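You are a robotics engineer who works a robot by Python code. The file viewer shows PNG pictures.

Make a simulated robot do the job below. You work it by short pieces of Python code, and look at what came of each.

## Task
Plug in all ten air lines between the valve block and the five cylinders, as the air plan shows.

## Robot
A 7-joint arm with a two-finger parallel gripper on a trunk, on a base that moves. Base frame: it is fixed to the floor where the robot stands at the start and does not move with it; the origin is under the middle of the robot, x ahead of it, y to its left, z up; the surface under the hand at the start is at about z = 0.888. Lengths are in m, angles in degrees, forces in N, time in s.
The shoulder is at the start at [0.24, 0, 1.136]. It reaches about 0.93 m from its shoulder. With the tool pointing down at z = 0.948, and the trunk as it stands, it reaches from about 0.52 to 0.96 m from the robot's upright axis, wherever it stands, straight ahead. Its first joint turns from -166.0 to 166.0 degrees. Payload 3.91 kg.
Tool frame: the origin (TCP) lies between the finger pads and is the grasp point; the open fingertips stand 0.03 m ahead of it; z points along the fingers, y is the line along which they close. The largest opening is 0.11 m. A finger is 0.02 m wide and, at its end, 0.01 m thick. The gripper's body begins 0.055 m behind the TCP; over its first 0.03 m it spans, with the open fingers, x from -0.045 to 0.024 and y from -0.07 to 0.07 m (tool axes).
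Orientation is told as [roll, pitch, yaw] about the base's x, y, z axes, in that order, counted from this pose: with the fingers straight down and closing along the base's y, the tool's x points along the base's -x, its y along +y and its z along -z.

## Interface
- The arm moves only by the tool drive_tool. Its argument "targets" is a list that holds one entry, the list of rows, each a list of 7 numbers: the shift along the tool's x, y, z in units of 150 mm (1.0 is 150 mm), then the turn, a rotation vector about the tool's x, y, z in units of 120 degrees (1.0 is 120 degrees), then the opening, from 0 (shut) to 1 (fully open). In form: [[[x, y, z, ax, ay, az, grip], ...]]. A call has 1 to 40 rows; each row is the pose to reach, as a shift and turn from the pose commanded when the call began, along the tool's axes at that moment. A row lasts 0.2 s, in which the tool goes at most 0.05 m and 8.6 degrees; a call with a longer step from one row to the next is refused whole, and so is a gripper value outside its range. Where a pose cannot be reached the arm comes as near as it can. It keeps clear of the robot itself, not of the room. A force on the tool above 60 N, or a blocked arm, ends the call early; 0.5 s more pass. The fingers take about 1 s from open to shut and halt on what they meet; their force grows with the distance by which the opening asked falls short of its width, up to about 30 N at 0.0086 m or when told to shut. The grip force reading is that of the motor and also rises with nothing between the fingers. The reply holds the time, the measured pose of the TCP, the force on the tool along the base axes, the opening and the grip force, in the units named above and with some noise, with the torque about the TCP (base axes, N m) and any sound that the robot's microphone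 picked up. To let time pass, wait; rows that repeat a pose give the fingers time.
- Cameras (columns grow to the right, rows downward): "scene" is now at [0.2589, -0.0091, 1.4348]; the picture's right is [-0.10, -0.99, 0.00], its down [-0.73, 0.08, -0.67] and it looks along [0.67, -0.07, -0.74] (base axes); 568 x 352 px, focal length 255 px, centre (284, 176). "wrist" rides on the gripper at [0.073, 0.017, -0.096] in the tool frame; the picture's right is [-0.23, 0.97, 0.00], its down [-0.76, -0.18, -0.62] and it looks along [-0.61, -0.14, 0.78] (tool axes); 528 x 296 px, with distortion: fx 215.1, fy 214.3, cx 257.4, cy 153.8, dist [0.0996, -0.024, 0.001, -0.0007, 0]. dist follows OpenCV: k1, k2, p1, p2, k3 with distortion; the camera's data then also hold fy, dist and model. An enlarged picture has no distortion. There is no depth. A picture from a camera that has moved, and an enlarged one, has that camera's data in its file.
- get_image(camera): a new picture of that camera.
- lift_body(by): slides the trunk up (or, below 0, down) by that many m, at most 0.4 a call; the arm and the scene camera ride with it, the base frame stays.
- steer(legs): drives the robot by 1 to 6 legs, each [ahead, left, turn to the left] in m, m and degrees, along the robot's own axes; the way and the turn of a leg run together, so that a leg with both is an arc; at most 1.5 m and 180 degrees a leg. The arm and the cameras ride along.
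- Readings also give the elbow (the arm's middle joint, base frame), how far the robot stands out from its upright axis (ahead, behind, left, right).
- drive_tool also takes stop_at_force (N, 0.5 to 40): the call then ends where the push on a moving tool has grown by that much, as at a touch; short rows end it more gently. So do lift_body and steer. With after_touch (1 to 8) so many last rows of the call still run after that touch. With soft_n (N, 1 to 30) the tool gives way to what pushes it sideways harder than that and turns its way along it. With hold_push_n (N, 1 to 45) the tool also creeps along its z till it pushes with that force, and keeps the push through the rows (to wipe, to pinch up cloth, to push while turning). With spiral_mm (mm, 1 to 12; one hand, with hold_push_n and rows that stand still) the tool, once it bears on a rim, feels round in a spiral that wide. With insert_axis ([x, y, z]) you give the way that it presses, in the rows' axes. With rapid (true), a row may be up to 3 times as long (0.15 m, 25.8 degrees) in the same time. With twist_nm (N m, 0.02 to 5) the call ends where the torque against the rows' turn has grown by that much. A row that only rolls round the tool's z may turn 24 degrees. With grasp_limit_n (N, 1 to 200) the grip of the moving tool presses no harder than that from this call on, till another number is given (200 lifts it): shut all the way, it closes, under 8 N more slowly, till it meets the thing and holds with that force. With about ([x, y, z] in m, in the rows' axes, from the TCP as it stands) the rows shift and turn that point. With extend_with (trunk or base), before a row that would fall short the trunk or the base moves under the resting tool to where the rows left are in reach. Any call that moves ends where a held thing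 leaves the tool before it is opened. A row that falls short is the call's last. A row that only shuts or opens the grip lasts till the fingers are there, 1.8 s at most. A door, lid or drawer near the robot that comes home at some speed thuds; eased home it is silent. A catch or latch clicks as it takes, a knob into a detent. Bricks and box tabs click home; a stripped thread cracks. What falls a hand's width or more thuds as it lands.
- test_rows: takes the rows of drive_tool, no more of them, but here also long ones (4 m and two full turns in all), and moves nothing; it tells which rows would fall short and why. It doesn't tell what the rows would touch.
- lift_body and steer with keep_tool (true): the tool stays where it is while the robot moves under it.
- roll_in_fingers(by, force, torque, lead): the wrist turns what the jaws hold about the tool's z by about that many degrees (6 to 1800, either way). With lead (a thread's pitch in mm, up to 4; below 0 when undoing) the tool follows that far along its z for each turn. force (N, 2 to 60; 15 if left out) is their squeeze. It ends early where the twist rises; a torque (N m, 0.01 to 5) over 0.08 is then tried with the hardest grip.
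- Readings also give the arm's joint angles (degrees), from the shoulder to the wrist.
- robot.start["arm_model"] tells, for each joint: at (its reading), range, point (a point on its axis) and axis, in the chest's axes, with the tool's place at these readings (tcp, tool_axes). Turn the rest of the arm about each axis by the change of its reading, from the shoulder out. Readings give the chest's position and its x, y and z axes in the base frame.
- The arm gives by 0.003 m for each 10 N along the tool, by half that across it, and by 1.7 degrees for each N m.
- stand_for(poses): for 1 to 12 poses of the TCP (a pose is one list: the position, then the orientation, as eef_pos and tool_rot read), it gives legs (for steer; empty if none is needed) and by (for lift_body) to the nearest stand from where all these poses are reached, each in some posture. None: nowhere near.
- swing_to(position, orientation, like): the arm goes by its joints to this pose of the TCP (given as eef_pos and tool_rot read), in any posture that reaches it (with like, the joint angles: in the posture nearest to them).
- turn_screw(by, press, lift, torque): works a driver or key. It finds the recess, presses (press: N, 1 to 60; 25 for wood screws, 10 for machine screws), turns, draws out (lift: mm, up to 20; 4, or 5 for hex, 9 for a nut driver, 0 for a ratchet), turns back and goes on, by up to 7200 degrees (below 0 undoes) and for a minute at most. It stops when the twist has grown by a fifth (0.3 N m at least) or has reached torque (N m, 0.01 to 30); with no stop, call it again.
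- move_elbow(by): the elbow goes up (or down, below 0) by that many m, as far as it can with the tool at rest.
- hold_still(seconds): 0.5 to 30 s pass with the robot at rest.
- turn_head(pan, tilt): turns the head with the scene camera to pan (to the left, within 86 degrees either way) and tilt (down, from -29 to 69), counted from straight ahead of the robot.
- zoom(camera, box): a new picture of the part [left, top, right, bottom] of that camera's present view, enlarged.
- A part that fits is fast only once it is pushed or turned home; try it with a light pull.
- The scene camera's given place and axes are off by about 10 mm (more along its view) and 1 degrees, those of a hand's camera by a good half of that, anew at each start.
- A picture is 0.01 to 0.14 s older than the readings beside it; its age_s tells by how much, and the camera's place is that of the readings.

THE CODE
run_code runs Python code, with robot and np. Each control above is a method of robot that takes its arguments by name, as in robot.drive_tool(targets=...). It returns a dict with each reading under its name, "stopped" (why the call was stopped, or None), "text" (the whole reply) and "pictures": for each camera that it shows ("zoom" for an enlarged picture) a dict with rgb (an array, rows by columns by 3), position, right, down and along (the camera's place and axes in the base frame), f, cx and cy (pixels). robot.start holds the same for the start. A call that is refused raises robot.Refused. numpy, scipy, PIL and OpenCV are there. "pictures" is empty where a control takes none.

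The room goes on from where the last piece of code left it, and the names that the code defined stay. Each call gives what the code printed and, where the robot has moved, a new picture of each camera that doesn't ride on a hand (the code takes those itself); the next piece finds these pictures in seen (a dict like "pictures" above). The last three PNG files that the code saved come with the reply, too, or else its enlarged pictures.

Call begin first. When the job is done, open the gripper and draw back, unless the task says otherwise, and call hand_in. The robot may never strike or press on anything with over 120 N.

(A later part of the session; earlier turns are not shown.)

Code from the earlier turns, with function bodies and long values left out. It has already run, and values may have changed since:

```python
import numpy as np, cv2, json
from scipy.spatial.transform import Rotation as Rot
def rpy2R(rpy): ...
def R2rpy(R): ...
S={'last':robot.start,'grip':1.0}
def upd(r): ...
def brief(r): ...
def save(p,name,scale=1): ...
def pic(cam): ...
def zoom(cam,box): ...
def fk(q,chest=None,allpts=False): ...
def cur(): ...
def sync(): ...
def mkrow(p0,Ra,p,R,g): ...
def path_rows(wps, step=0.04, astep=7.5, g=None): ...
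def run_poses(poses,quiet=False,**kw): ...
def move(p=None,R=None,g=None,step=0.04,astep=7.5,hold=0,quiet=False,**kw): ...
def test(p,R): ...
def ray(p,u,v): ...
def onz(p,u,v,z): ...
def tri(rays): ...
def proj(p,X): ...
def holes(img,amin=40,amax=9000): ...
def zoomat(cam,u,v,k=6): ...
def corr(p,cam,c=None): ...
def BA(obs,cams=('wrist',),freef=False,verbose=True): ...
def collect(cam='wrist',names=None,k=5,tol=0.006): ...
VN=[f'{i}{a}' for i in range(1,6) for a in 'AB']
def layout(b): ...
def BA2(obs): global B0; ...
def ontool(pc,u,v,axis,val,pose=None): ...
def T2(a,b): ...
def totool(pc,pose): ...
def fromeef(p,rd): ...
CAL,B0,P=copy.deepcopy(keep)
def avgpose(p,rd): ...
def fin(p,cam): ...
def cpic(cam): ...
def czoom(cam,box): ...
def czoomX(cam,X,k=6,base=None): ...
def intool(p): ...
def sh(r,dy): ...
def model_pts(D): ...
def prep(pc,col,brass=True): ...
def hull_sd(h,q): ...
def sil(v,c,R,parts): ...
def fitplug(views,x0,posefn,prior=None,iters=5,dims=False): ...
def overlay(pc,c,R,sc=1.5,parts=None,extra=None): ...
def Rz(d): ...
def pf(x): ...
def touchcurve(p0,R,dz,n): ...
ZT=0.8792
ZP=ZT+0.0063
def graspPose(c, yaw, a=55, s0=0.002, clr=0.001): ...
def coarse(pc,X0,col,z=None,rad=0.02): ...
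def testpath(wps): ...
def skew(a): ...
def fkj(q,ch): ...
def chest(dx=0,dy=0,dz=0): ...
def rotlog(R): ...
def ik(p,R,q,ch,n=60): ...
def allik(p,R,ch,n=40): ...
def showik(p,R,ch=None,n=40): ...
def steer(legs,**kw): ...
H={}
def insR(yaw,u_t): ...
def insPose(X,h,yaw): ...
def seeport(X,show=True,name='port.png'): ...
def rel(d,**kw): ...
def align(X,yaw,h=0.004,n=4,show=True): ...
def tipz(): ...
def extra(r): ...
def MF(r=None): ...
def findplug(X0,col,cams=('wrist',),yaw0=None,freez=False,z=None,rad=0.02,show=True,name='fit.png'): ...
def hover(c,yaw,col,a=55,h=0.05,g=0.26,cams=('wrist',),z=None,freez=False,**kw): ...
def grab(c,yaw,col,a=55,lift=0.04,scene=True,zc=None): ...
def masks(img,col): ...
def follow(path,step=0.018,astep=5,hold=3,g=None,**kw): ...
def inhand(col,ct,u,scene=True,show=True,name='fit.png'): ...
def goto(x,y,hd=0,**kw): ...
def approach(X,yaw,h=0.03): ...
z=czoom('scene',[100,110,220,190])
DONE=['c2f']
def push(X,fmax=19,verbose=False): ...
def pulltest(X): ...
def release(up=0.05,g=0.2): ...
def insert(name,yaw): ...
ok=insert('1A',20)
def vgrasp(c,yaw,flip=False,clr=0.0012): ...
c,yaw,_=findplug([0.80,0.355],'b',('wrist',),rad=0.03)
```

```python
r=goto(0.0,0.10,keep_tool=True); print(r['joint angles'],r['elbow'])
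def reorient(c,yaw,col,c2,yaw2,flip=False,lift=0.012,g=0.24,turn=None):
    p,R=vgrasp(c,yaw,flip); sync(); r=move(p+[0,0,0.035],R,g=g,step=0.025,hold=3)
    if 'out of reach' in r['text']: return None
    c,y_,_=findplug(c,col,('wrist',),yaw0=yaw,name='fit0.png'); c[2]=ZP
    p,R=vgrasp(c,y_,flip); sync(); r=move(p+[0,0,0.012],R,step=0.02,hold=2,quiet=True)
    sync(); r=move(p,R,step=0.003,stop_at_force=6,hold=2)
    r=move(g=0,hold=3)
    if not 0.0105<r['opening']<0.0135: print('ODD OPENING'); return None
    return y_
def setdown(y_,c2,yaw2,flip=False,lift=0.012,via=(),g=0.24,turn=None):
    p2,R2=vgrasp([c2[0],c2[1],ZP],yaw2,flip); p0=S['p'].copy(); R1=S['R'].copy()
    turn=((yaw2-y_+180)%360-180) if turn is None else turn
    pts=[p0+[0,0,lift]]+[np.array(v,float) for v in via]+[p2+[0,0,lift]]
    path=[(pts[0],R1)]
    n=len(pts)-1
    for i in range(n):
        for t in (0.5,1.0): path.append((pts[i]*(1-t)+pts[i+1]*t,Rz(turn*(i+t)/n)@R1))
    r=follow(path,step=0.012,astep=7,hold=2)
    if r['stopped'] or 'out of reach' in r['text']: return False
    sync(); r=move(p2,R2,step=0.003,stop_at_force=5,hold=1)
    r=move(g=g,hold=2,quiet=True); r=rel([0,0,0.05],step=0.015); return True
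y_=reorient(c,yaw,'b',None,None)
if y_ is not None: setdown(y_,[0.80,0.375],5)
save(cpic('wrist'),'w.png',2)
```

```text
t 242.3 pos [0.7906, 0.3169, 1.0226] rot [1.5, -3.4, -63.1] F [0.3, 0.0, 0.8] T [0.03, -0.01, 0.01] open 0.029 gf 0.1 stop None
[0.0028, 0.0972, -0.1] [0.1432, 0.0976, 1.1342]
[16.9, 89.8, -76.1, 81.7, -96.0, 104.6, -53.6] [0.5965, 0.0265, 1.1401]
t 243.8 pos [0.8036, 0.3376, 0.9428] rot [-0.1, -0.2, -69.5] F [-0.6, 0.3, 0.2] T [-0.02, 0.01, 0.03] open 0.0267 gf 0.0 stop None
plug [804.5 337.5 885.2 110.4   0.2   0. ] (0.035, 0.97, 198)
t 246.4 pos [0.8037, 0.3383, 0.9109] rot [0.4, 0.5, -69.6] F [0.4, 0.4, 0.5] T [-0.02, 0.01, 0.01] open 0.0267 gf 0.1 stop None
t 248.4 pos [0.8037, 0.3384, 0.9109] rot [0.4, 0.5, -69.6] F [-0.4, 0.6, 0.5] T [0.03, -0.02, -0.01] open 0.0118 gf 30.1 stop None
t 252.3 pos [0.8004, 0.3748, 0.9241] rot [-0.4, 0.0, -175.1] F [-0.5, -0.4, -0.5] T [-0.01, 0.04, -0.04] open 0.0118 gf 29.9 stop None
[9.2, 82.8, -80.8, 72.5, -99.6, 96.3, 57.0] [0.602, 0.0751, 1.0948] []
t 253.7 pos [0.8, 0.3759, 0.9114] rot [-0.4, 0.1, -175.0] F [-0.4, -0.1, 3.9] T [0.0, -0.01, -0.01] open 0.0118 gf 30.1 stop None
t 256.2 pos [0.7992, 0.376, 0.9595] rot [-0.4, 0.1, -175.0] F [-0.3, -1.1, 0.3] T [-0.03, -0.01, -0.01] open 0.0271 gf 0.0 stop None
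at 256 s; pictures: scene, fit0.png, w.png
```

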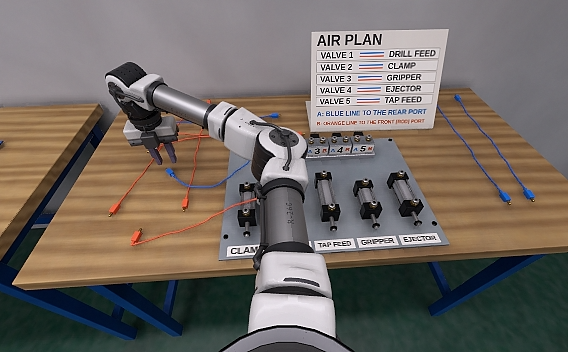

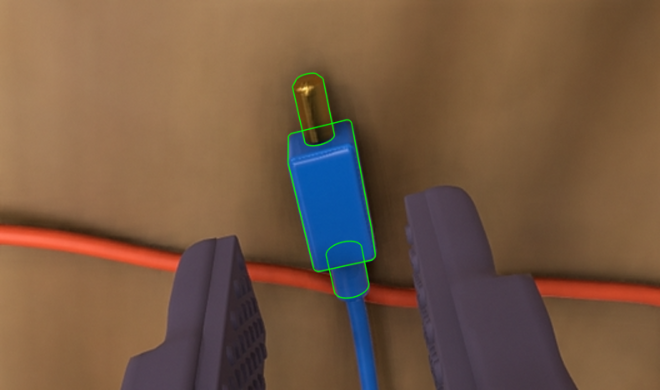

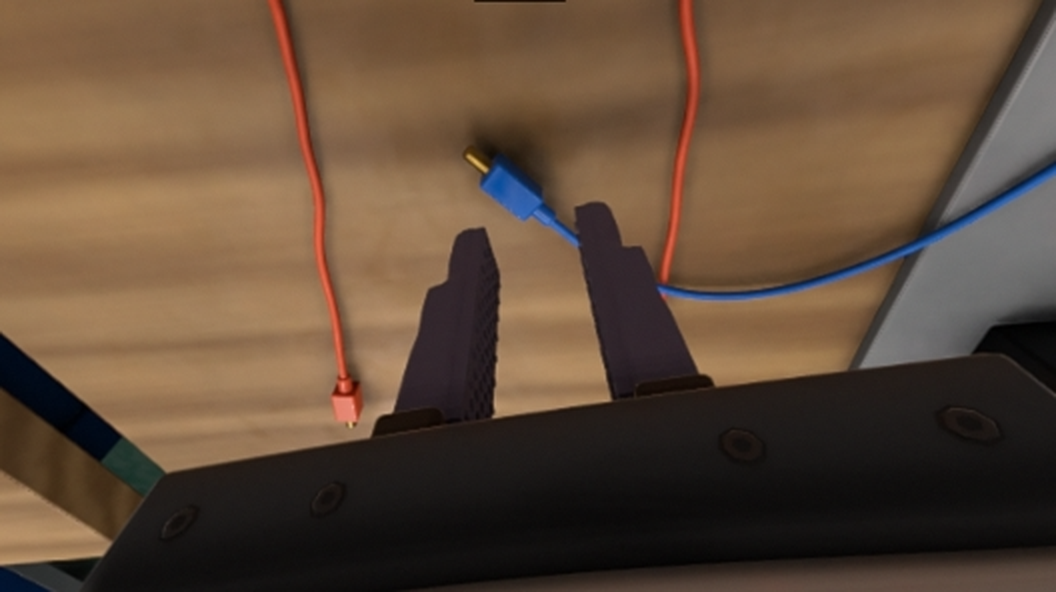

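```python
def obstacles():
    O={}
    g=lambda a,b,n: np.linspace(a,b,n)
    O['valve']=np.array([P[n]+[dx,0,dz] for n in VN for dx,dz in((0,0),(-0.015,-0.012),(0.035,-0.012))]+[P['1A']+[dx,0.018,-0.012] for dx in(-0.015,0.02)]+[P['5B']+[dx,-0.018,-0.012] for dx in(-0.015,0.02)])
    O['cyl']=np.array([P[f'c{i}f']*(1-t)+P[f'c{i}r']*t+[0,dy,dz] for i in range(1,6) for t in(0,0.5,1) for dy,dz in((0,0),(0.018,-0.012),(-0.018,-0.012))])
    O['plugs']=np.array([P[n]+[0,0,dz] for n in DONE for dz in(0.02,0.036)])
    O['arcs']=np.array([P[n]+[0,0,0.065] for n in DONE])
    O['card']=np.array([np.array([0.955-0.025*s,-0.053-0.424*s,0.88])+np.array([dx,0,0])+np.array([(0.085 if dx==0 else -0.095)*t,0,0.285*t]) for s in g(0,1,22) for t in g(0,1,15) for dx in(0,0.18)])
    return O
def spheres(q,ch):
    p,R,pts,_=fkj(q,ch); sp=[]
    T=lambda x,y,z:p+R@np.array([x,y,z])
    for y in(-0.05,-0.025,0,0.025,0.05):
        for z in(-0.072,-0.09): sp.append(('body',T(0,y,z),0.026))
    sp+=[('box',T(-0.032,0,-0.075),0.022),('cam',T(0.08,0.02,-0.112),0.025),('flange',T(0,0,-0.13),0.043),('flange',T(0,0,-0.16),0.047),('wrist',pts[5],0.068)]
    sh=pts[1];el=pts[3];w=pts[5];f0=pts[4]
    for t in np.linspace(0,0.85,7): sp.append(('fore',f0*(1-t)+w*t,0.052))
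    sp.append(('elbow',el,0.08))
    for t in np.linspace(0.3,0.9,4): sp.append(('upper',sh*(1-t)+el*t,0.065))
    return sp
def clearance(q=None,ch=None,top=4):
    q=S['last']['joint angles'] if q is None else q; ch=ch or chest(); O=obstacles(); out={}
    for n,c,r in spheres(np.array(q,float),ch):
        for k,X in O.items(): out[(n,k)]=min(out.get((n,k),9),np.linalg.norm(X-c,axis=1).min()-r)
        if c[0]>0.42 and -0.8<c[1]<0.7 and n not in('box',): out[(n,'table')]=min(out.get((n,'table'),9),c[2]-r-ZT)
    return [(k,round(float(v),3)) for k,v in sorted(out.items(),key=lambda t:t[1])[:top]]
def predict(p,R,ch=None,q0=None):
    ch=ch or chest(); q=np.array(S['last']['joint angles'] if q0 is None else q0,float); p0,R0_,_,_=fkj(q,ch); rv=rotlog(R0_.T@R); ok=True
    for t in np.linspace(0,1,12)[1:]: q,ok=ik(p0+(p-p0)*t,R0_@Rot.from_rotvec(rv*t).as_matrix(),q,ch)
    print('  predict',ok,q.round(),fkj(q,ch)[2][3].round(2),clearance(q,ch)); return q
c,yaw,_=findplug([0.80,0.385],'b',('wrist',),rad=0.03)
r=upd(robot.move_elbow(by=0.15)); sync(); print(r['joint angles'],r['elbow'])
for a in(55,48):
    p,R,_,_=graspPose(c,yaw,a); predict(p,R)
```

```text
plug [800.8 384.1 884.7  41.2   0.4  -0.4] (0.038, 0.96, 208)
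[4.4, 111.9, -118.9, 72.1, -58.8, 71.8, 51.5] [0.5851, 0.1033, 1.2588]
  predict True [  26.  104. -119.  111. -160.   32.   96.] [ 0.57 -0.03  1.21] [(('body', 'table'), 0.041), (('flange', 'table'), 0.057), (('wrist', 'cyl'), 0.059), (('fore', 'cyl'), 0.072)]
  predict True [  23.  110. -122.  109. -144.   28.   88.] [ 0.57 -0.01  1.25] [(('body', 'table'), 0.05), (('flange', 'table'), 0.072), (('wrist', 'cyl'), 0.083), (('wrist', 'table'), 0.097)]
at 258 s; pictures: scene, fit.png
```

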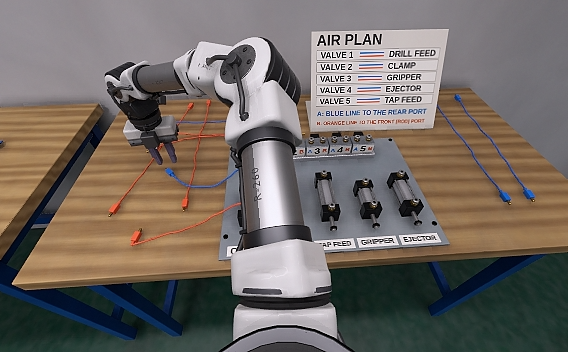

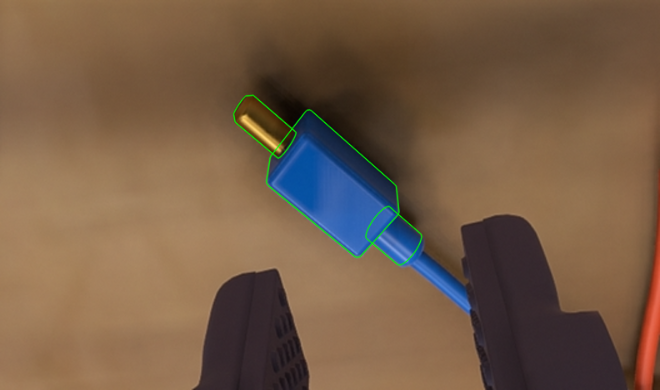

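```python
p,R,_,_=graspPose(c,yaw); print(testpath([(p+[0,0,0.05],R),(p,R)]))
c,yaw=hover(c,yaw,'b',step=0.02,astep=6); print(clearance())
predict(*graspPose(c,yaw)[:2])
```

```text
every row is in reach
t 260.7 pos [0.7886, 0.3714, 0.9547] rot [0.0, 55.0, -139.2] F [-0.3, 0.0, 0.1] T [-0.02, 0.04, 0.05] open 0.029 gf 0.1 stop None
[32.2, 99.6, -107.3, 113.1, -144.9, 36.7, 75.3] [0.5609, -0.0624, 1.1925]
plug [801.5 384.7 884.6  41.8   0.3  -0. ] (0.047, 0.97, 201)
[(('fore', 'arcs'), 0.079), (('body', 'table'), 0.091), (('wrist', 'cyl'), 0.098), (('fore', 'cyl'), 0.105)]
  predict True [  32.   93. -110.  111. -152.   36.   75.] [ 0.57 -0.06  1.15] [(('fore', 'arcs'), 0.036), (('body', 'table'), 0.041), (('flange', 'table'), 0.057), (('fore', 'cyl'), 0.058)]
at 261 s; pictures: scene, fit.png
```

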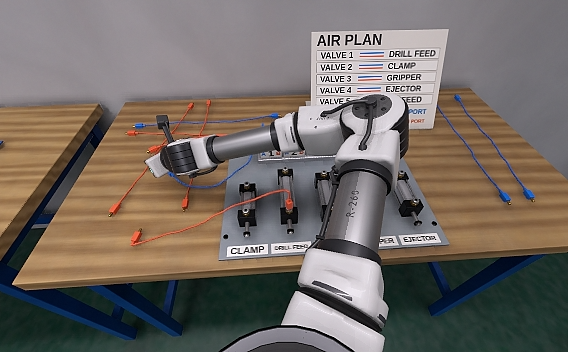

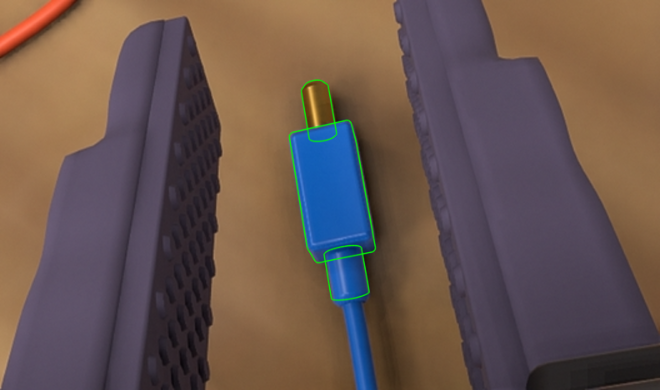

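```python
ok=grab(c,yaw,'b',scene=False); print(clearance())
p,R=insPose(P['c2r'],0.03,35)
path=[([0.78,0.33,1.03],[0,25,-120]),([0.76,0.28,1.08],[0,0,-70]),([0.73,0.20,1.08],[0,-20,-10]),([0.72,0.07,1.07],[0,-35,35]),(p,R)]
print(testpath(path))
q=None
for p_,R_ in path: q=predict(np.array(p_),R_ if np.array(R_).shape==(3,3) else rpy2R(R_),q0=q)
```

```text
t 263.1 pos [0.79, 0.3718, 0.9053] rot [0.0, 55.2, -138.1] F [0.4, 0.3, 2.6] T [0.02, -0.08, 0.03] open 0.029 gf 0.1 stop None
  at [ 1.  -1.6 -0.3]
t 264.5 pos [0.7896, 0.3722, 0.9065] rot [-0.5, 54.8, -138.6] F [0.6, -0.9, 2.8] T [0.02, -0.05, -0.03] open 0.012 gf 29.6 stop None
t 265.6 pos [0.7903, 0.3743, 0.9439] rot [-0.6, 54.8, -138.6] F [0.8, 0.2, -0.2] T [-0.03, -0.02, 0.01] open 0.012 gf 29.8 stop None
inhand d [0.1 0.7 0.2] ang [-0.2  0.2 -0.6] (0.029, 0.92, 86)
[(('fore', 'arcs'), 0.07), (('body', 'table'), 0.08), (('wrist', 'cyl'), 0.088), (('fore', 'cyl'), 0.095)]
every row is in reach
  predict True [  29.  120. -107.   98.  -61.   46.   -1.] [ 0.53 -0.03  1.32] [(('body', 'arcs'), 0.167), (('box', 'cyl'), 0.172), (('body', 'plugs'), 0.18), (('box', 'arcs'), 0.182)]
  predict True [  25.  120. -101.   88.  -59.   81.  -53.] [ 0.54 -0.    1.32] [(('box', 'arcs'), 0.188), (('body', 'arcs'), 0.207), (('box', 'plugs'), 0.208), (('body', 'cyl'), 0.209)]
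  predict True [  45.  124.  -92.  114.  -79.   71. -100.] [ 0.48 -0.09  1.34] [(('body', 'arcs'), 0.166), (('body', 'cyl'), 0.177), (('box', 'arcs'), 0.178), (('body', 'plugs'), 0.188)]
  predict True [  78.  104.  -83.  123.  -82.   54. -166.] [ 0.35 -0.23  1.24] [(('cam', 'arcs'), 0.09), (('body', 'arcs'), 0.107), (('cam', 'plugs'), 0.117), (('body', 'plugs'), 0.134)]
  predict True [  81.  100.  -89.  124.  -87.   50. -170.] [ 0.33 -0.25  1.21] [(('body', 'arcs'), 0.054), (('cam', 'arcs'), 0.065), (('body', 'plugs'), 0.078), (('cam', 'plugs'), 0.084)]
at 266 s; pictures: scene, fit.png
```

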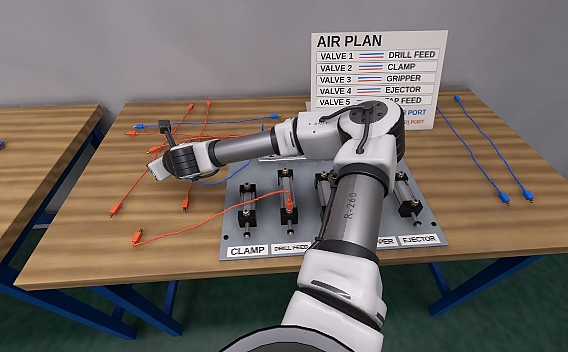

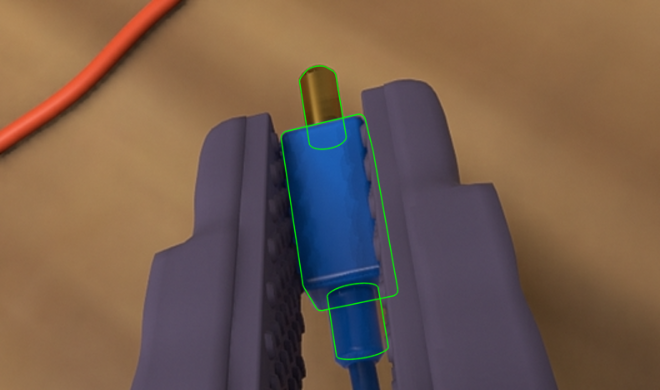

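```python
sync(); r=follow([([0.78,0.33,1.02],[0,25,-120]),([0.76,0.28,1.07],[0,0,-70]),([0.74,0.22,1.07],[0,-25,-10]),([0.73,0.18,1.06],[0,-35,15])],step=0.015,astep=6,stop_at_force=6)
r=goto(-0.08,-0.02,keep_tool=True); print(r['joint angles'],r['elbow'])
save(cpic('wrist'),'w.png',2)
z=czoom('scene',[120,90,300,210]); save(z,'a.png',2)
```

```text
t 277.1 pos [0.7285, 0.1796, 1.0615] rot [-0.3, -35.2, 15.2] F [0.0, -0.1, -0.8] T [0.01, -0.05, 0.02] open 0.012 gf 30.0 stop None
[57.5, 104.4, -82.3, 126.8, -104.4, 68.5, -118.8] [0.4585, -0.1774, 1.2355] []
t 280.7 pos [0.7299, 0.1773, 1.0602] rot [-0.3, -35.2, 15.2] F [0.3, -0.4, -1.1] T [0.02, 0.03, 0.0] open 0.012 gf 31.0 stop None
[-0.0823, -0.0182, -0.2] [0.0589, -0.0183, 1.1411]
[33.5, 105.1, -88.6, 105.2, -106.1, 69.3, -117.2] [0.4674, -0.1809, 1.2373]
at 281 s; pictures: scene, w.png, a.png
```

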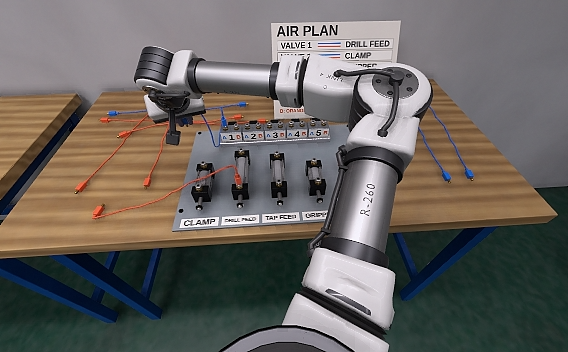

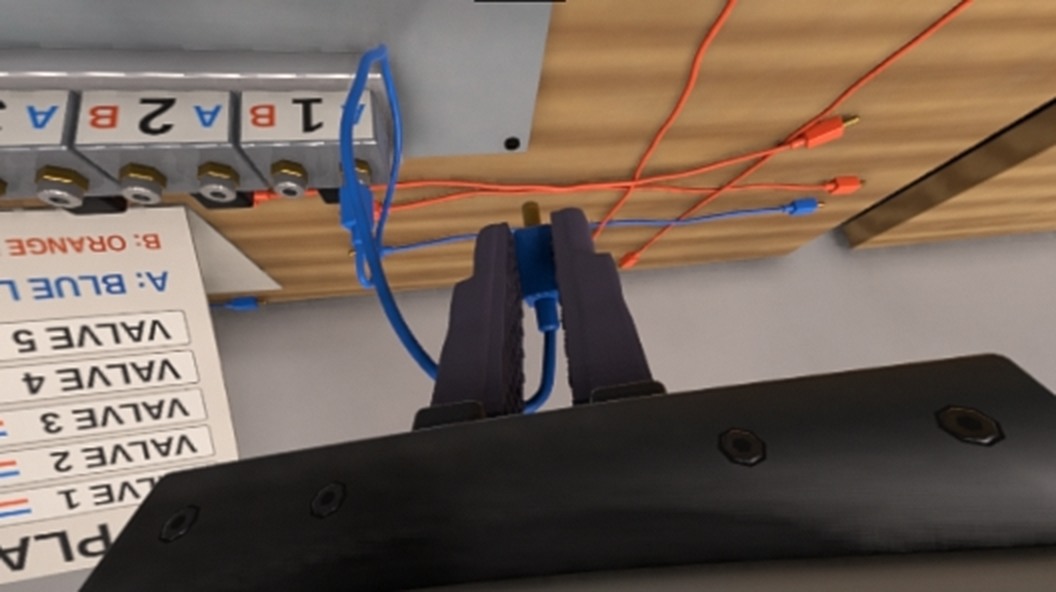

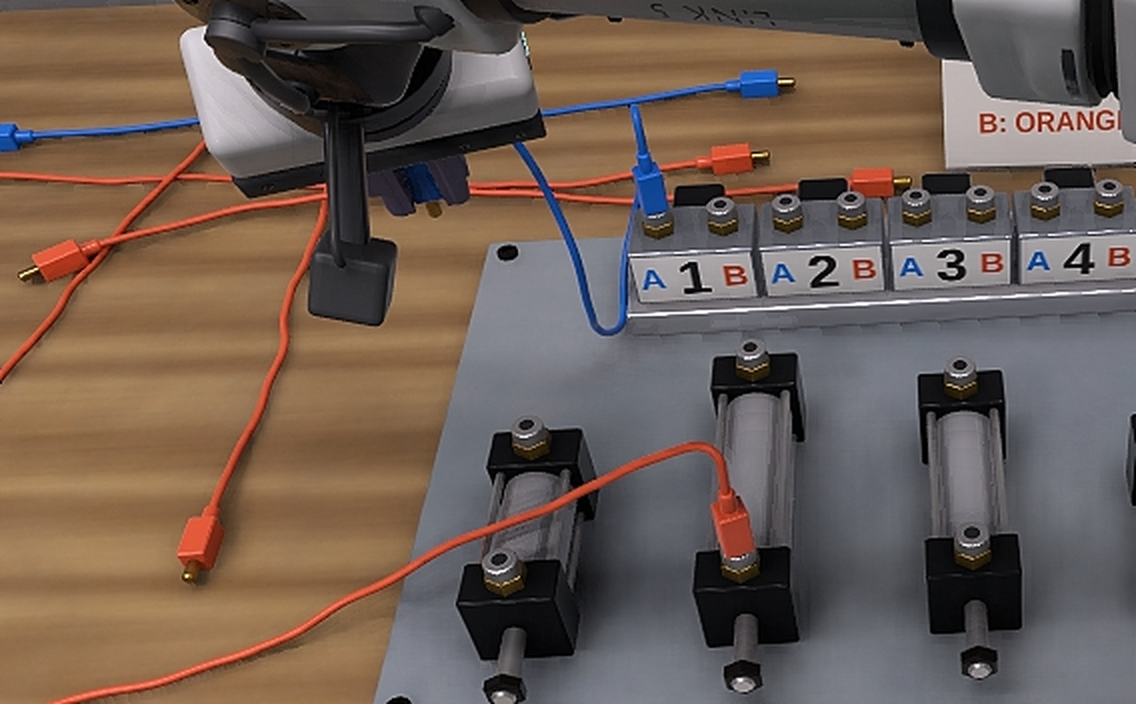

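```python
sync(); r=follow([([0.715,0.06,1.06],[0,-35,30])],step=0.012)
r=approach(P['c2r'],30); print(clearance())
save(cpic('wrist'),'a.png',2)
ok=insert('c2r',30)
if ok: release(); save(cpic('wrist'),'w.png',2)
```

```text
t 283.4 pos [0.7129, 0.0615, 1.0586] rot [-0.1, -35.2, 29.9] F [-0.3, 0.4, 0.6] T [-0.03, 0.03, 0.02] open 0.012 gf 30.0 stop None
[54.2, 100.7, -84.1, 112.0, -96.2, 61.1, -146.8] [0.3909, -0.285, 1.2101] []
t 284.9 pos [0.7151, 0.0407, 1.014] rot [0.7, -35.0, 29.8] F [0.5, -0.6, -0.5] T [0.03, 0.04, -0.02] open 0.012 gf 30.2 stop None
[56.5, 97.0, -88.2, 112.8, -99.5, 57.7, -148.9] [0.3833, -0.2987, 1.1862]
[(('body', 'arcs'), 0.056), (('cam', 'arcs'), 0.058), (('cam', 'plugs'), 0.079), (('body', 'plugs'), 0.08)]
tip-port (along,lat,up) mm [-0.2 -2.7 29.1] elev 39
seen-port (along,lat) mm -2.0 -1.1 axes [12.4 18.5]
tip-port (along,lat,up) mm [0.6 0.2 6. ] elev 32
seen-port (along,lat) mm -1.3 0.3 axes [10.4 19.4]
  err mm [-1.3 -0.5 -2. ] ang 0.26
tip-port (along,lat,up) mm [-2.1 -1.   5.5] elev 31
seen-port (along,lat) mm -0.5 -1.0 axes [10.4 19.5]
  err mm [ 1.6  0.8 -1.5] ang 0.26
tip-port (along,lat,up) mm [ 2.  -0.5  2.7] elev 31
hole not seen
  err mm [-2.  -0.5  1.3] ang 0.26
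tip-port (along,lat,up) mm [-0.1  1.1  4.4] elev 32
hole not seen
  err mm [ 0.6 -1.  -0.4] ang 0.26
not aligned
at 289 s; pictures: scene, a.png, port.png
```

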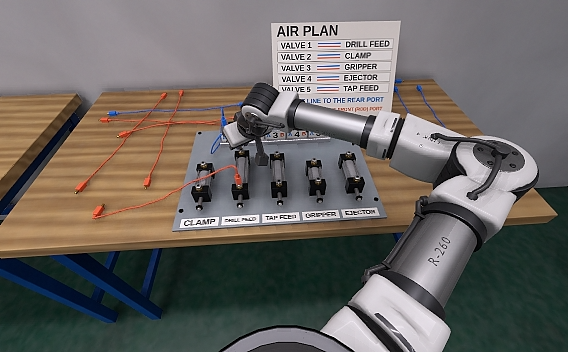

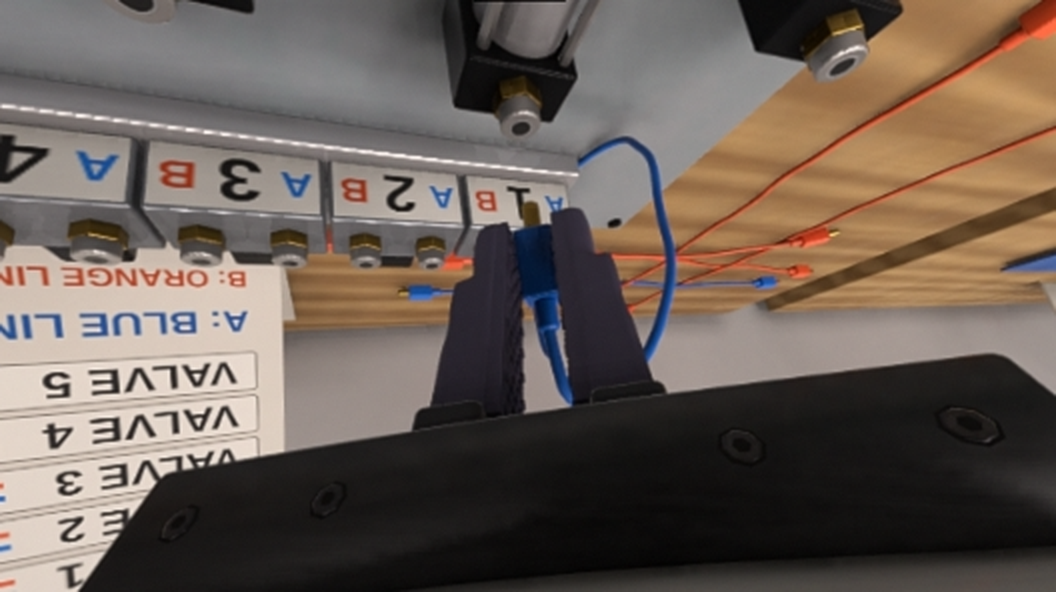

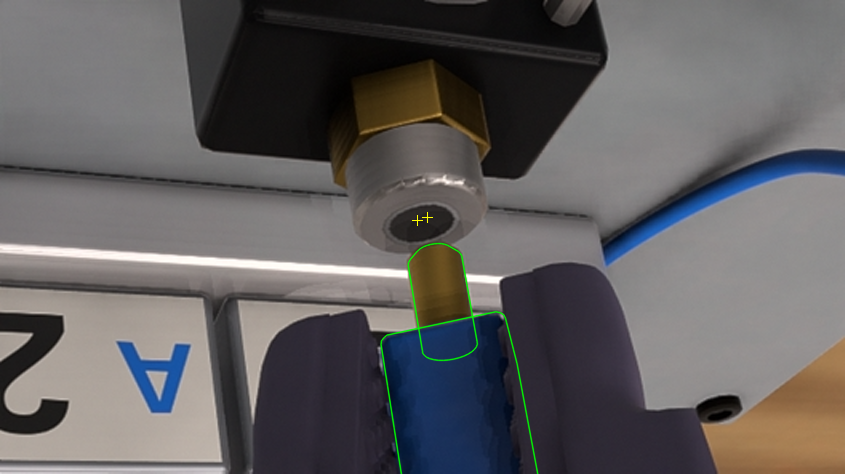

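```python
def align(X,yaw,h=0.0055,n=6,show=True,tol=0.001):
    for i in range(n):
        sync(); o=seeport(X,show=show)
        tgt=np.array(X,float)
        if o: tgt=tgt+o['l']*(o['d']@o['l'])+o['v']*(o['d']@o['v'])*0.5
        p,R=insPose(tgt,h,yaw); ea=np.degrees(np.linalg.norm(rotlog(R@S['R'].T)))
        et=tgt+[0,0,h]-tipz()
        print('  err mm',(et*1000).round(1),'ang',round(ea,2))
        if np.hypot(*et[:2])<tol and ea<1.2 and abs(et[2])<0.0025: return True
        if i<n-1:
            if ea<1.0: rel(et*[0.6,0.6,0.4],step=0.01,hold=3,quiet=True)
            else: move(p,R,step=0.01,hold=3,quiet=True)
    return False
def finish(name,yaw):
    X=P[name]
    if not align(X,yaw): print('not aligned'); return False
    if not push(X): return False
    seeport(X)
    if not pulltest(X): return False
    DONE.append(name); return True
def insert(name,yaw):
    X=P[name]; sync(); o=seeport(X,show=False)
    p,R=insPose(X+(o['l']*(o['d']@o['l']) if o else 0),0.0055,yaw); r=move(p,R,step=0.006,stop_at_force=4,hold=2,quiet=True)
    if r['stopped']: print('stopped on the way',r['stopped'],r['force']); return False
    return finish(name,yaw)
ok=finish('c2r',30)
if ok: release(); save(cpic('wrist'),'w.png',2)
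```

```text
tip-port (along,lat,up) mm [-0.1  1.1  4.4] elev 32
hole not seen
  err mm [ 0.6 -1.   1.1] ang 0.26
tip-port (along,lat,up) mm [-0.9 -0.7  5.1] elev 32
seen-port (along,lat) mm 0.2 -0.6 axes [10.5 19.7]
  err mm [0.8 0.5 0.4] ang 0.26
   -12.5 [1.13 0.46 9.47] ['heard: snap']
push [(3.4, -0.2), (1.9, 0.0), (-0.8, -0.1), (-3.0, 1.3), (-3.4, 1.8), (-3.7, 3.0), (-5.4, 4.5), (-6.0, 6.6), (-7.9, 8.3), (-8.4, 11.6), (-12.5, 9.5), (-12.7, 11.0), (-12.7, 15.5), (-12.7, 18.8), (-12.8, 22.2)] snap True F [ 0.79 -0.7  22.24] tip [  0.4   0.3 -12.8]
tip-port (along,lat,up) mm [  0.5   0.1 -12.8] elev 24
hole not seen
pull True [-0.55  1.87 -5.36] moved -0.1 []
t 313.4 pos [0.6768, 0.021, 1.0447] rot [0.9, -35.3, 29.4] F [-0.2, 0.3, 0.9] T [0.0, 0.02, 0.01] open 0.0221 gf 0.0 stop None
at 313 s; pictures: scene, port.png, w.png
```

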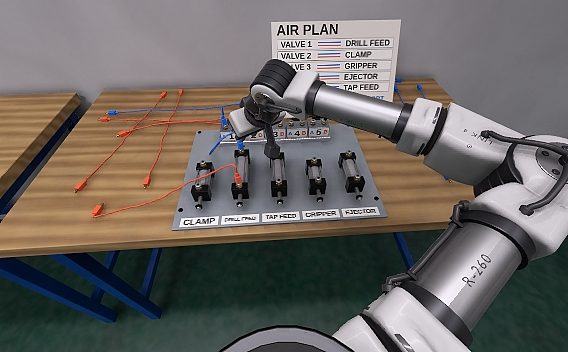

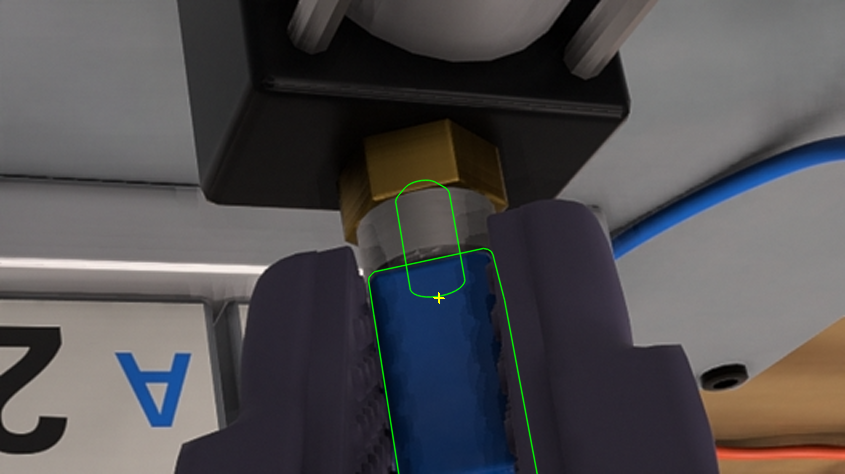

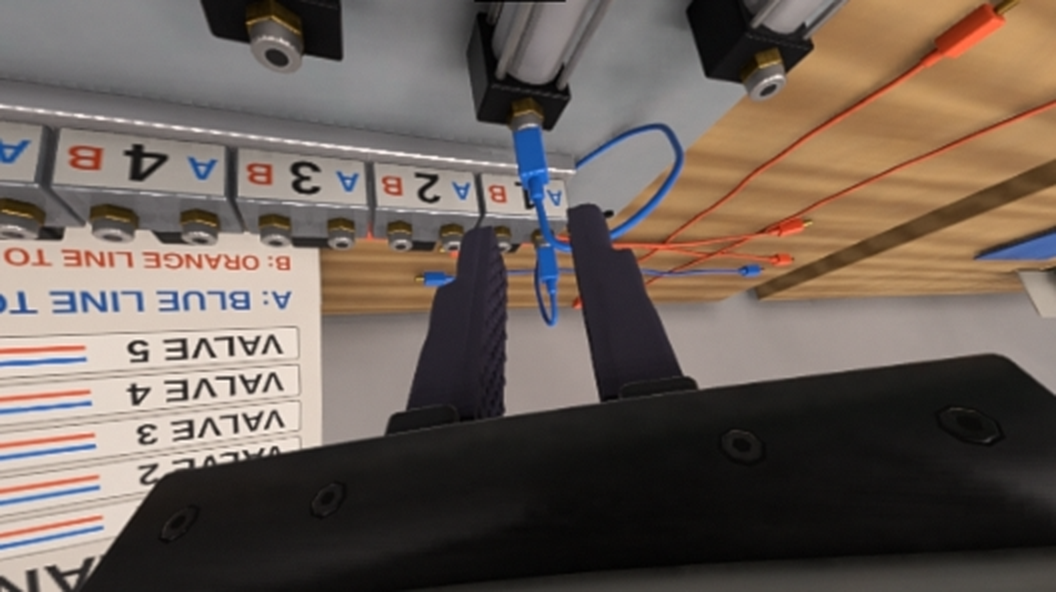

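```python
b=cpic('scene'); c,yaw,_=findplug(onz(b,98,210,ZP),'o',('scene',),rad=0.03,name='a.png')
p,R,_,_=graspPose(c,yaw)
path=[([0.66,0.10,1.13],[0,-20,0]),([0.62,0.30,1.10],[0,10,-80]),([0.58,0.40,1.02],[0,40,-150]),(p+[0,0,0.05],R)]
print(testpath(path+[(p,R)]))
def predpath(path,ch=None):
    q=None
    for p_,R_ in path: q=predict(np.array(p_,float),R_ if np.array(R_).shape==(3,3) else rpy2R(R_),q0=q,ch=ch)
predpath(path+[(p,R)])
```

```text
plug [597.1 422.2 885.5 -11.6   0.1   0.6] (0.06, 0.91, 215)
would fall short: row 4, 5 (row 4: joint 7 at its end (1 is at the shoulder); short by 0.016 m and 75.0 degrees; another posture of the arm reaches the last pose; with extend_with the robot looks for a place from which the rows are in reach)
  predict True [  44.  117.  -81.  107.  -80.   82. -113.] [ 0.41 -0.21  1.3 ] [(('body', 'arcs'), 0.164), (('cam', 'arcs'), 0.191), (('box', 'arcs'), 0.192), (('body', 'plugs'), 0.193)]
  predict True [ 14. 116. -93.  87. -59.  80. -29.] [ 0.48 -0.07  1.29] [(('box', 'cyl'), 0.223), (('body', 'cyl'), 0.233), (('box', 'arcs'), 0.234), (('fore', 'arcs'), 0.249)]
  predict True [   2.  124. -110.  110. -108.   54.   91.] [0.47 0.   1.33] [(('body', 'table'), 0.17), (('body', 'cyl'), 0.192), (('flange', 'table'), 0.197), (('box', 'cyl'), 0.222)]
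  predict True [ -25.  112. -124.   93. -114.   89.  130.] [0.46 0.15 1.25] [(('body', 'table'), 0.092), (('flange', 'table'), 0.108), (('fore', 'table'), 0.162), (('cam', 'table'), 0.181)]
  predict True [ -26.  107. -127.   91. -117.   88.  133.] [0.46 0.16 1.22] [(('body', 'table'), 0.042), (('flange', 'table'), 0.058), (('fore', 'table'), 0.113), (('cam', 'table'), 0.131)]
at 313 s; pictures: scene, a.png
```

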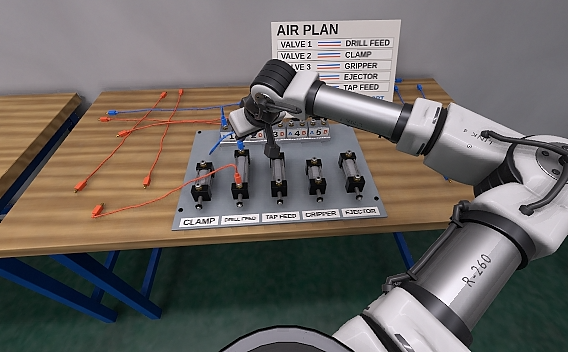

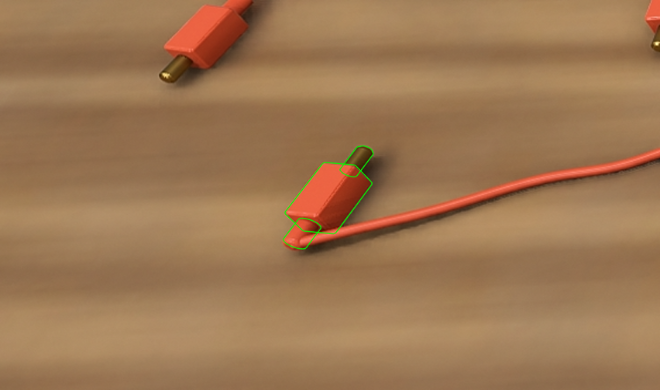

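```python
def run_poses(poses,quiet=False,**kw):
    r=None; k=0
    while k<len(poses):
        ch=[]
        for ps in poses[k:k+40]:
            if ch and np.degrees(np.linalg.norm(Rot.from_matrix(S['R'].T@ps[1]).as_rotvec()))>140: break
            ch.append(ps)
        k+=len(ch)
        rows=[mkrow(S['p'],S['R'],p,R,g) for p,R,g in ch]
        r=upd(robot.drive_tool(targets=[rows],**kw))
        S['grip']=ch[-1][2]
        odd=r['stopped'] or 'out of reach' in r['text'] or any(k_ in kw for k_ in('soft_n','hold_push_n'))
        if odd:
            sync(); print('NOTE:',r['stopped'],extra(r)); break
        S['p'],S['R']=ch[-1][0],ch[-1][1]
    return r
sync(); r=follow(path[:3],step=0.03,astep=7.5,g=0.26,hold=1)
c,yaw=hover(c,yaw,'o',step=0.025); print(clearance())
```

```text
t 320.1 pos [0.5775, 0.3993, 1.0181] rot [0.3, 39.9, -149.9] F [0.1, -1.5, 0.3] T [0.02, 0.01, -0.04] open 0.0288 gf 0.0 stop None
[5.6, 106.9, -96.0, 110.5, -116.7, 70.3, 83.8] [0.5048, -0.0177, 1.2406] []
t 321.9 pos [0.5792, 0.425, 0.9561] rot [-0.1, 55.0, 168.5] F [0.3, -0.7, 0.2] T [0.02, 0.02, 0.0] open 0.0288 gf 0.2 stop None
[-18.2, 99.7, -108.9, 93.0, -127.6, 101.1, 123.0] [0.4858, 0.1219, 1.1867]
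plug [594.9 421.  885.5 -12.   -1.    0.2] (0.06, 0.99, 201)
[(('body', 'table'), 0.094), (('flange', 'table'), 0.11), (('elbow', 'arcs'), 0.144), (('fore', 'table'), 0.156)]
at 322 s; pictures: scene, fit.png
```

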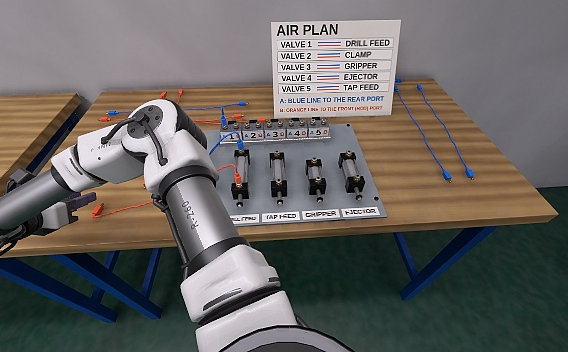

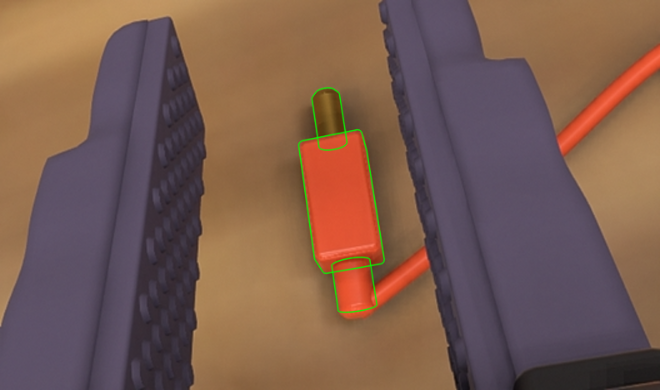

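```python
r=move(g=0.21,hold=1,quiet=True)
ok=grab(c,yaw,'o',scene=True)
save(cpic('wrist'),'w.png',2)
```

```text
t 325.2 pos [0.5795, 0.4232, 0.9071] rot [-0.1, 54.8, 167.7] F [0.7, 0.4, 0.5] T [-0.03, 0.01, -0.01] open 0.0229 gf 0.0 stop None
  at [ 1.1 -1.3  1.5]
t 326.6 pos [0.5795, 0.4232, 0.9072] rot [-0.1, 54.8, 167.7] F [-0.5, 0.7, 0.4] T [-0.03, 0.01, -0.03] open 0.0123 gf 30.1 stop None
t 327.8 pos [0.5799, 0.4235, 0.9473] rot [-0.1, 54.8, 167.7] F [-0.5, -0.1, 0.4] T [-0.01, 0.02, 0.01] open 0.0123 gf 29.8 stop None
  scene says [ 0.7 -0.6 -1.5] (0.03, 0.9, 63)
inhand d [-1.3  0.7 -0.2] ang [-0.3 -1.3 -0.9] (0.027, 1.0, 86)
at 328 s; pictures: scene, fit.png, w.png
```

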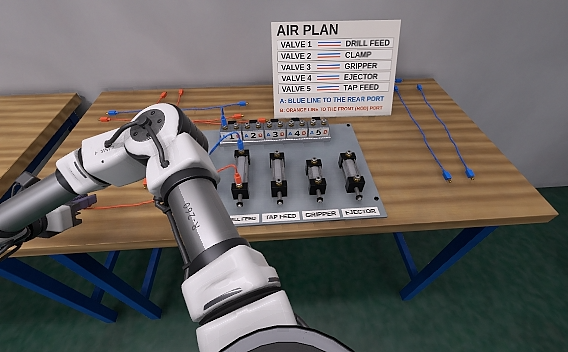

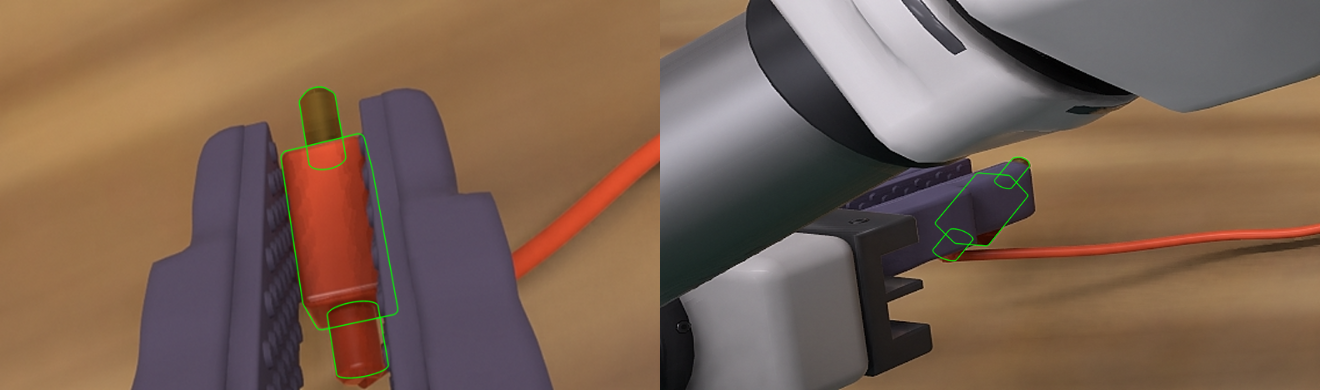

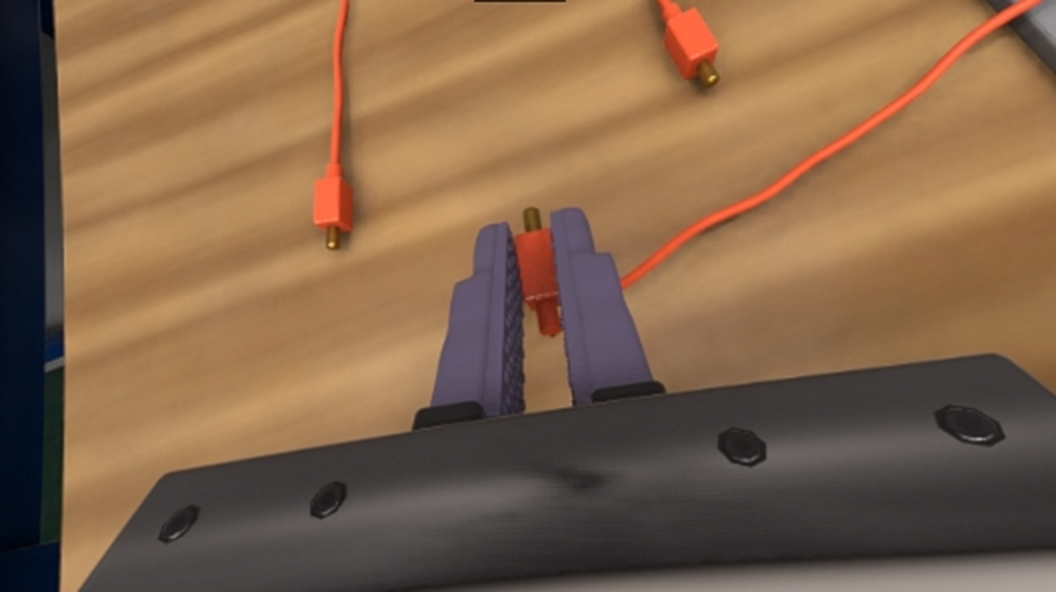

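```python
p,R=insPose(P['1B'],0.03,80)
path=[([0.60,0.38,1.04],[0,30,160]),([0.66,0.28,1.10],[0,-5,130]),([0.76,0.17,1.12],[0,-30,95]),([0.835,0.07,1.10],[0,-35,80]),(p,R)]
print(testpath(path)); predpath(path+[insPose(P['1B'],-0.012,80)])
```

```text
every row is in reach
  predict True [  -6.  102.  -90.   90. -106.  102.  113.] [0.5  0.05 1.21] [(('elbow', 'arcs'), 0.147), (('elbow', 'plugs'), 0.173), (('upper', 'arcs'), 0.174), (('body', 'table'), 0.197)]
  predict True [  9.  97. -73.  76. -83. 106. 120.] [ 0.52 -0.04  1.19] [(('elbow', 'arcs'), 0.144), (('fore', 'arcs'), 0.167), (('elbow', 'plugs'), 0.168), (('upper', 'arcs'), 0.171)]
  predict True [ 22.  90. -63.  68. -78.  95. 134.] [ 0.5  -0.13  1.15] [(('body', 'arcs'), 0.144), (('cam', 'arcs'), 0.144), (('elbow', 'cyl'), 0.15), (('body', 'plugs'), 0.172)]
  predict True [ 27.  88. -62.  56. -80.  90. 130.] [ 0.49 -0.16  1.14] [(('body', 'arcs'), 0.131), (('body', 'card'), 0.145), (('elbow', 'cyl'), 0.147), (('box', 'arcs'), 0.148)]
  predict True [ 30.  82. -65.  59. -83.  87. 128.] [ 0.48 -0.17  1.1 ] [(('body', 'arcs'), 0.067), (('box', 'arcs'), 0.088), (('body', 'plugs'), 0.091), (('cam', 'valve'), 0.101)]
  predict True [ 31.  78. -66.  60. -85.  85. 126.] [ 0.48 -0.17  1.08] [(('body', 'arcs'), 0.039), (('body', 'plugs'), 0.057), (('box', 'arcs'), 0.06), (('body', 'valve'), 0.062)]
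at 328 s; pictures: scene
```

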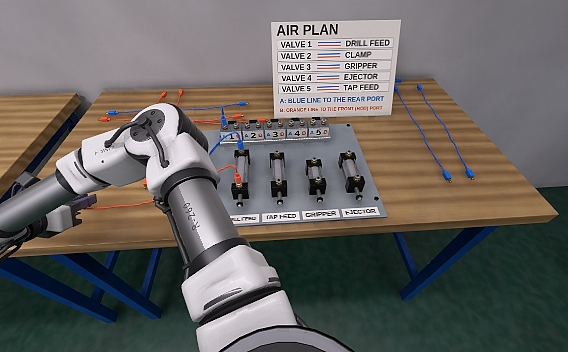

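```python
sync(); r=follow(path[:4],step=0.015,astep=6,stop_at_force=5)
z=czoom('scene',[150,90,330,210]); save(z,'a.png',2)
save(cpic('wrist'),'w.png',2)
```

```text
t 349.0 pos [0.836, 0.0702, 1.0997] rot [0.0, -35.1, 80.1] F [0.3, -0.6, 0.0] T [-0.02, -0.01, 0.03] open 0.0123 gf 30.0 stop None
[28.7, 93.1, -71.5, 55.3, -70.2, 85.3, 128.8] [0.4876, -0.1627, 1.1647] []
at 349 s; pictures: scene, a.png, w.png
```

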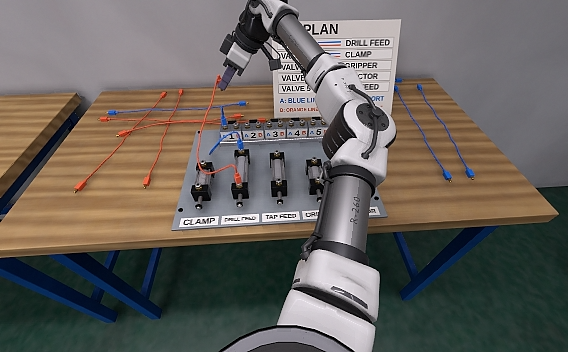

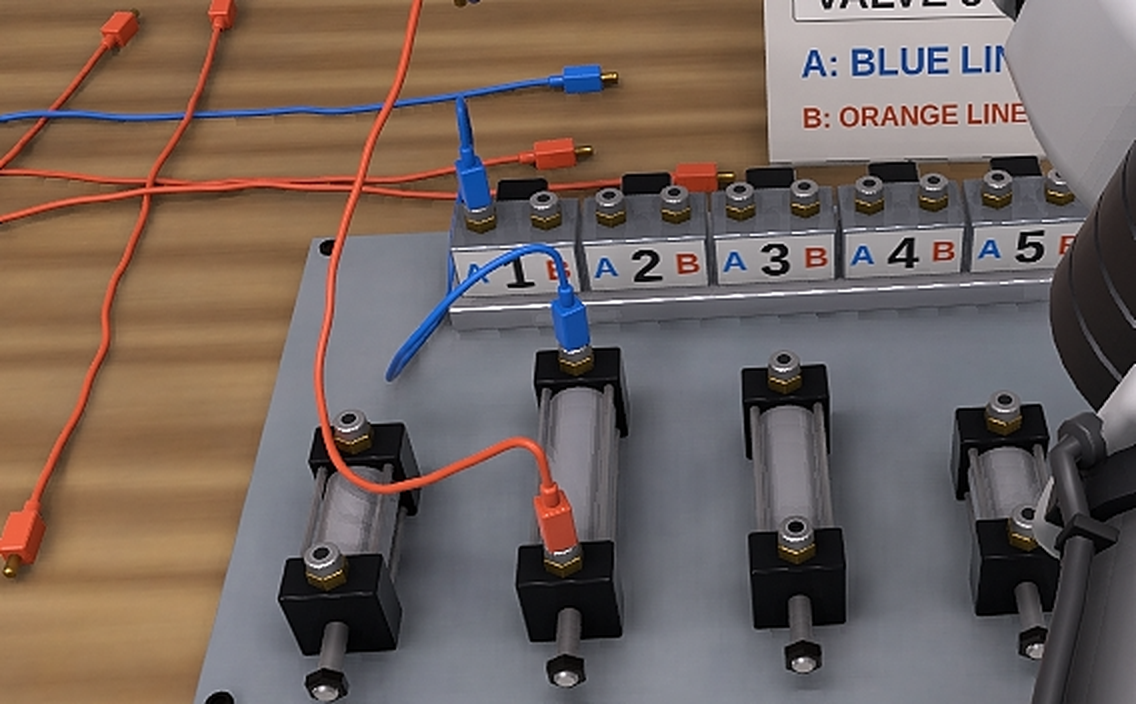

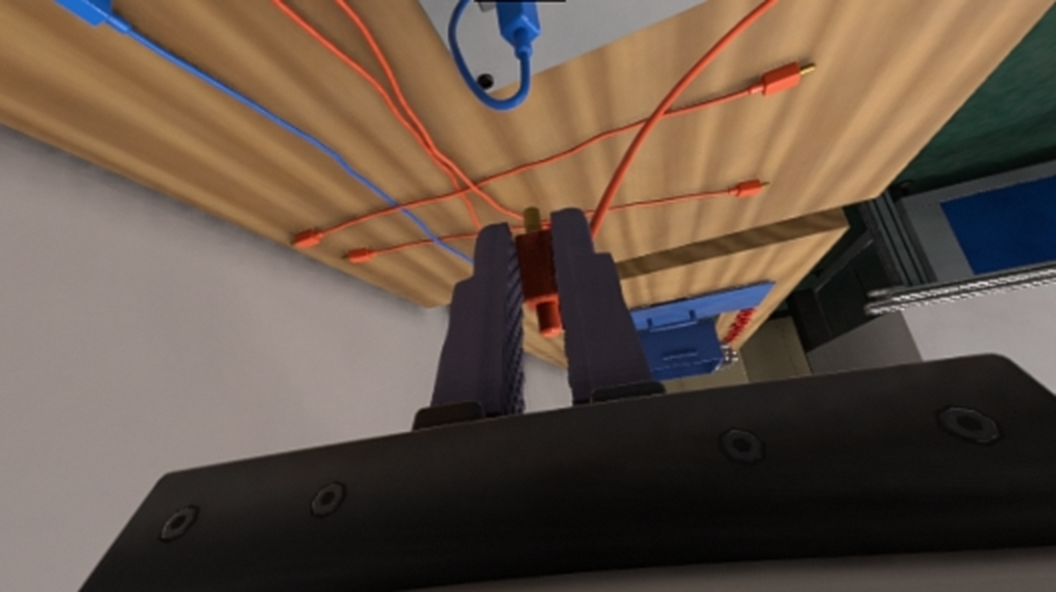

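```python
p_,R_=cur(); z=czoomX('scene',p_+R_@(H['c']-0.015*H['u']),6); save(z,'a.png',2)
c_t,u_t,q=inhand('o',H['ct'],H['ut']); H.update(c=c_t,u=u_t)
```

```text
scene says [ 3.3 -2.8  1.1] (0.108, 0.73, 90)
inhand d [-2.4  0.6  1.3] ang [ 0.   0.9 -0.5] (0.027, 0.93, 91)
at 349 s; pictures: a.png, fit.png
```

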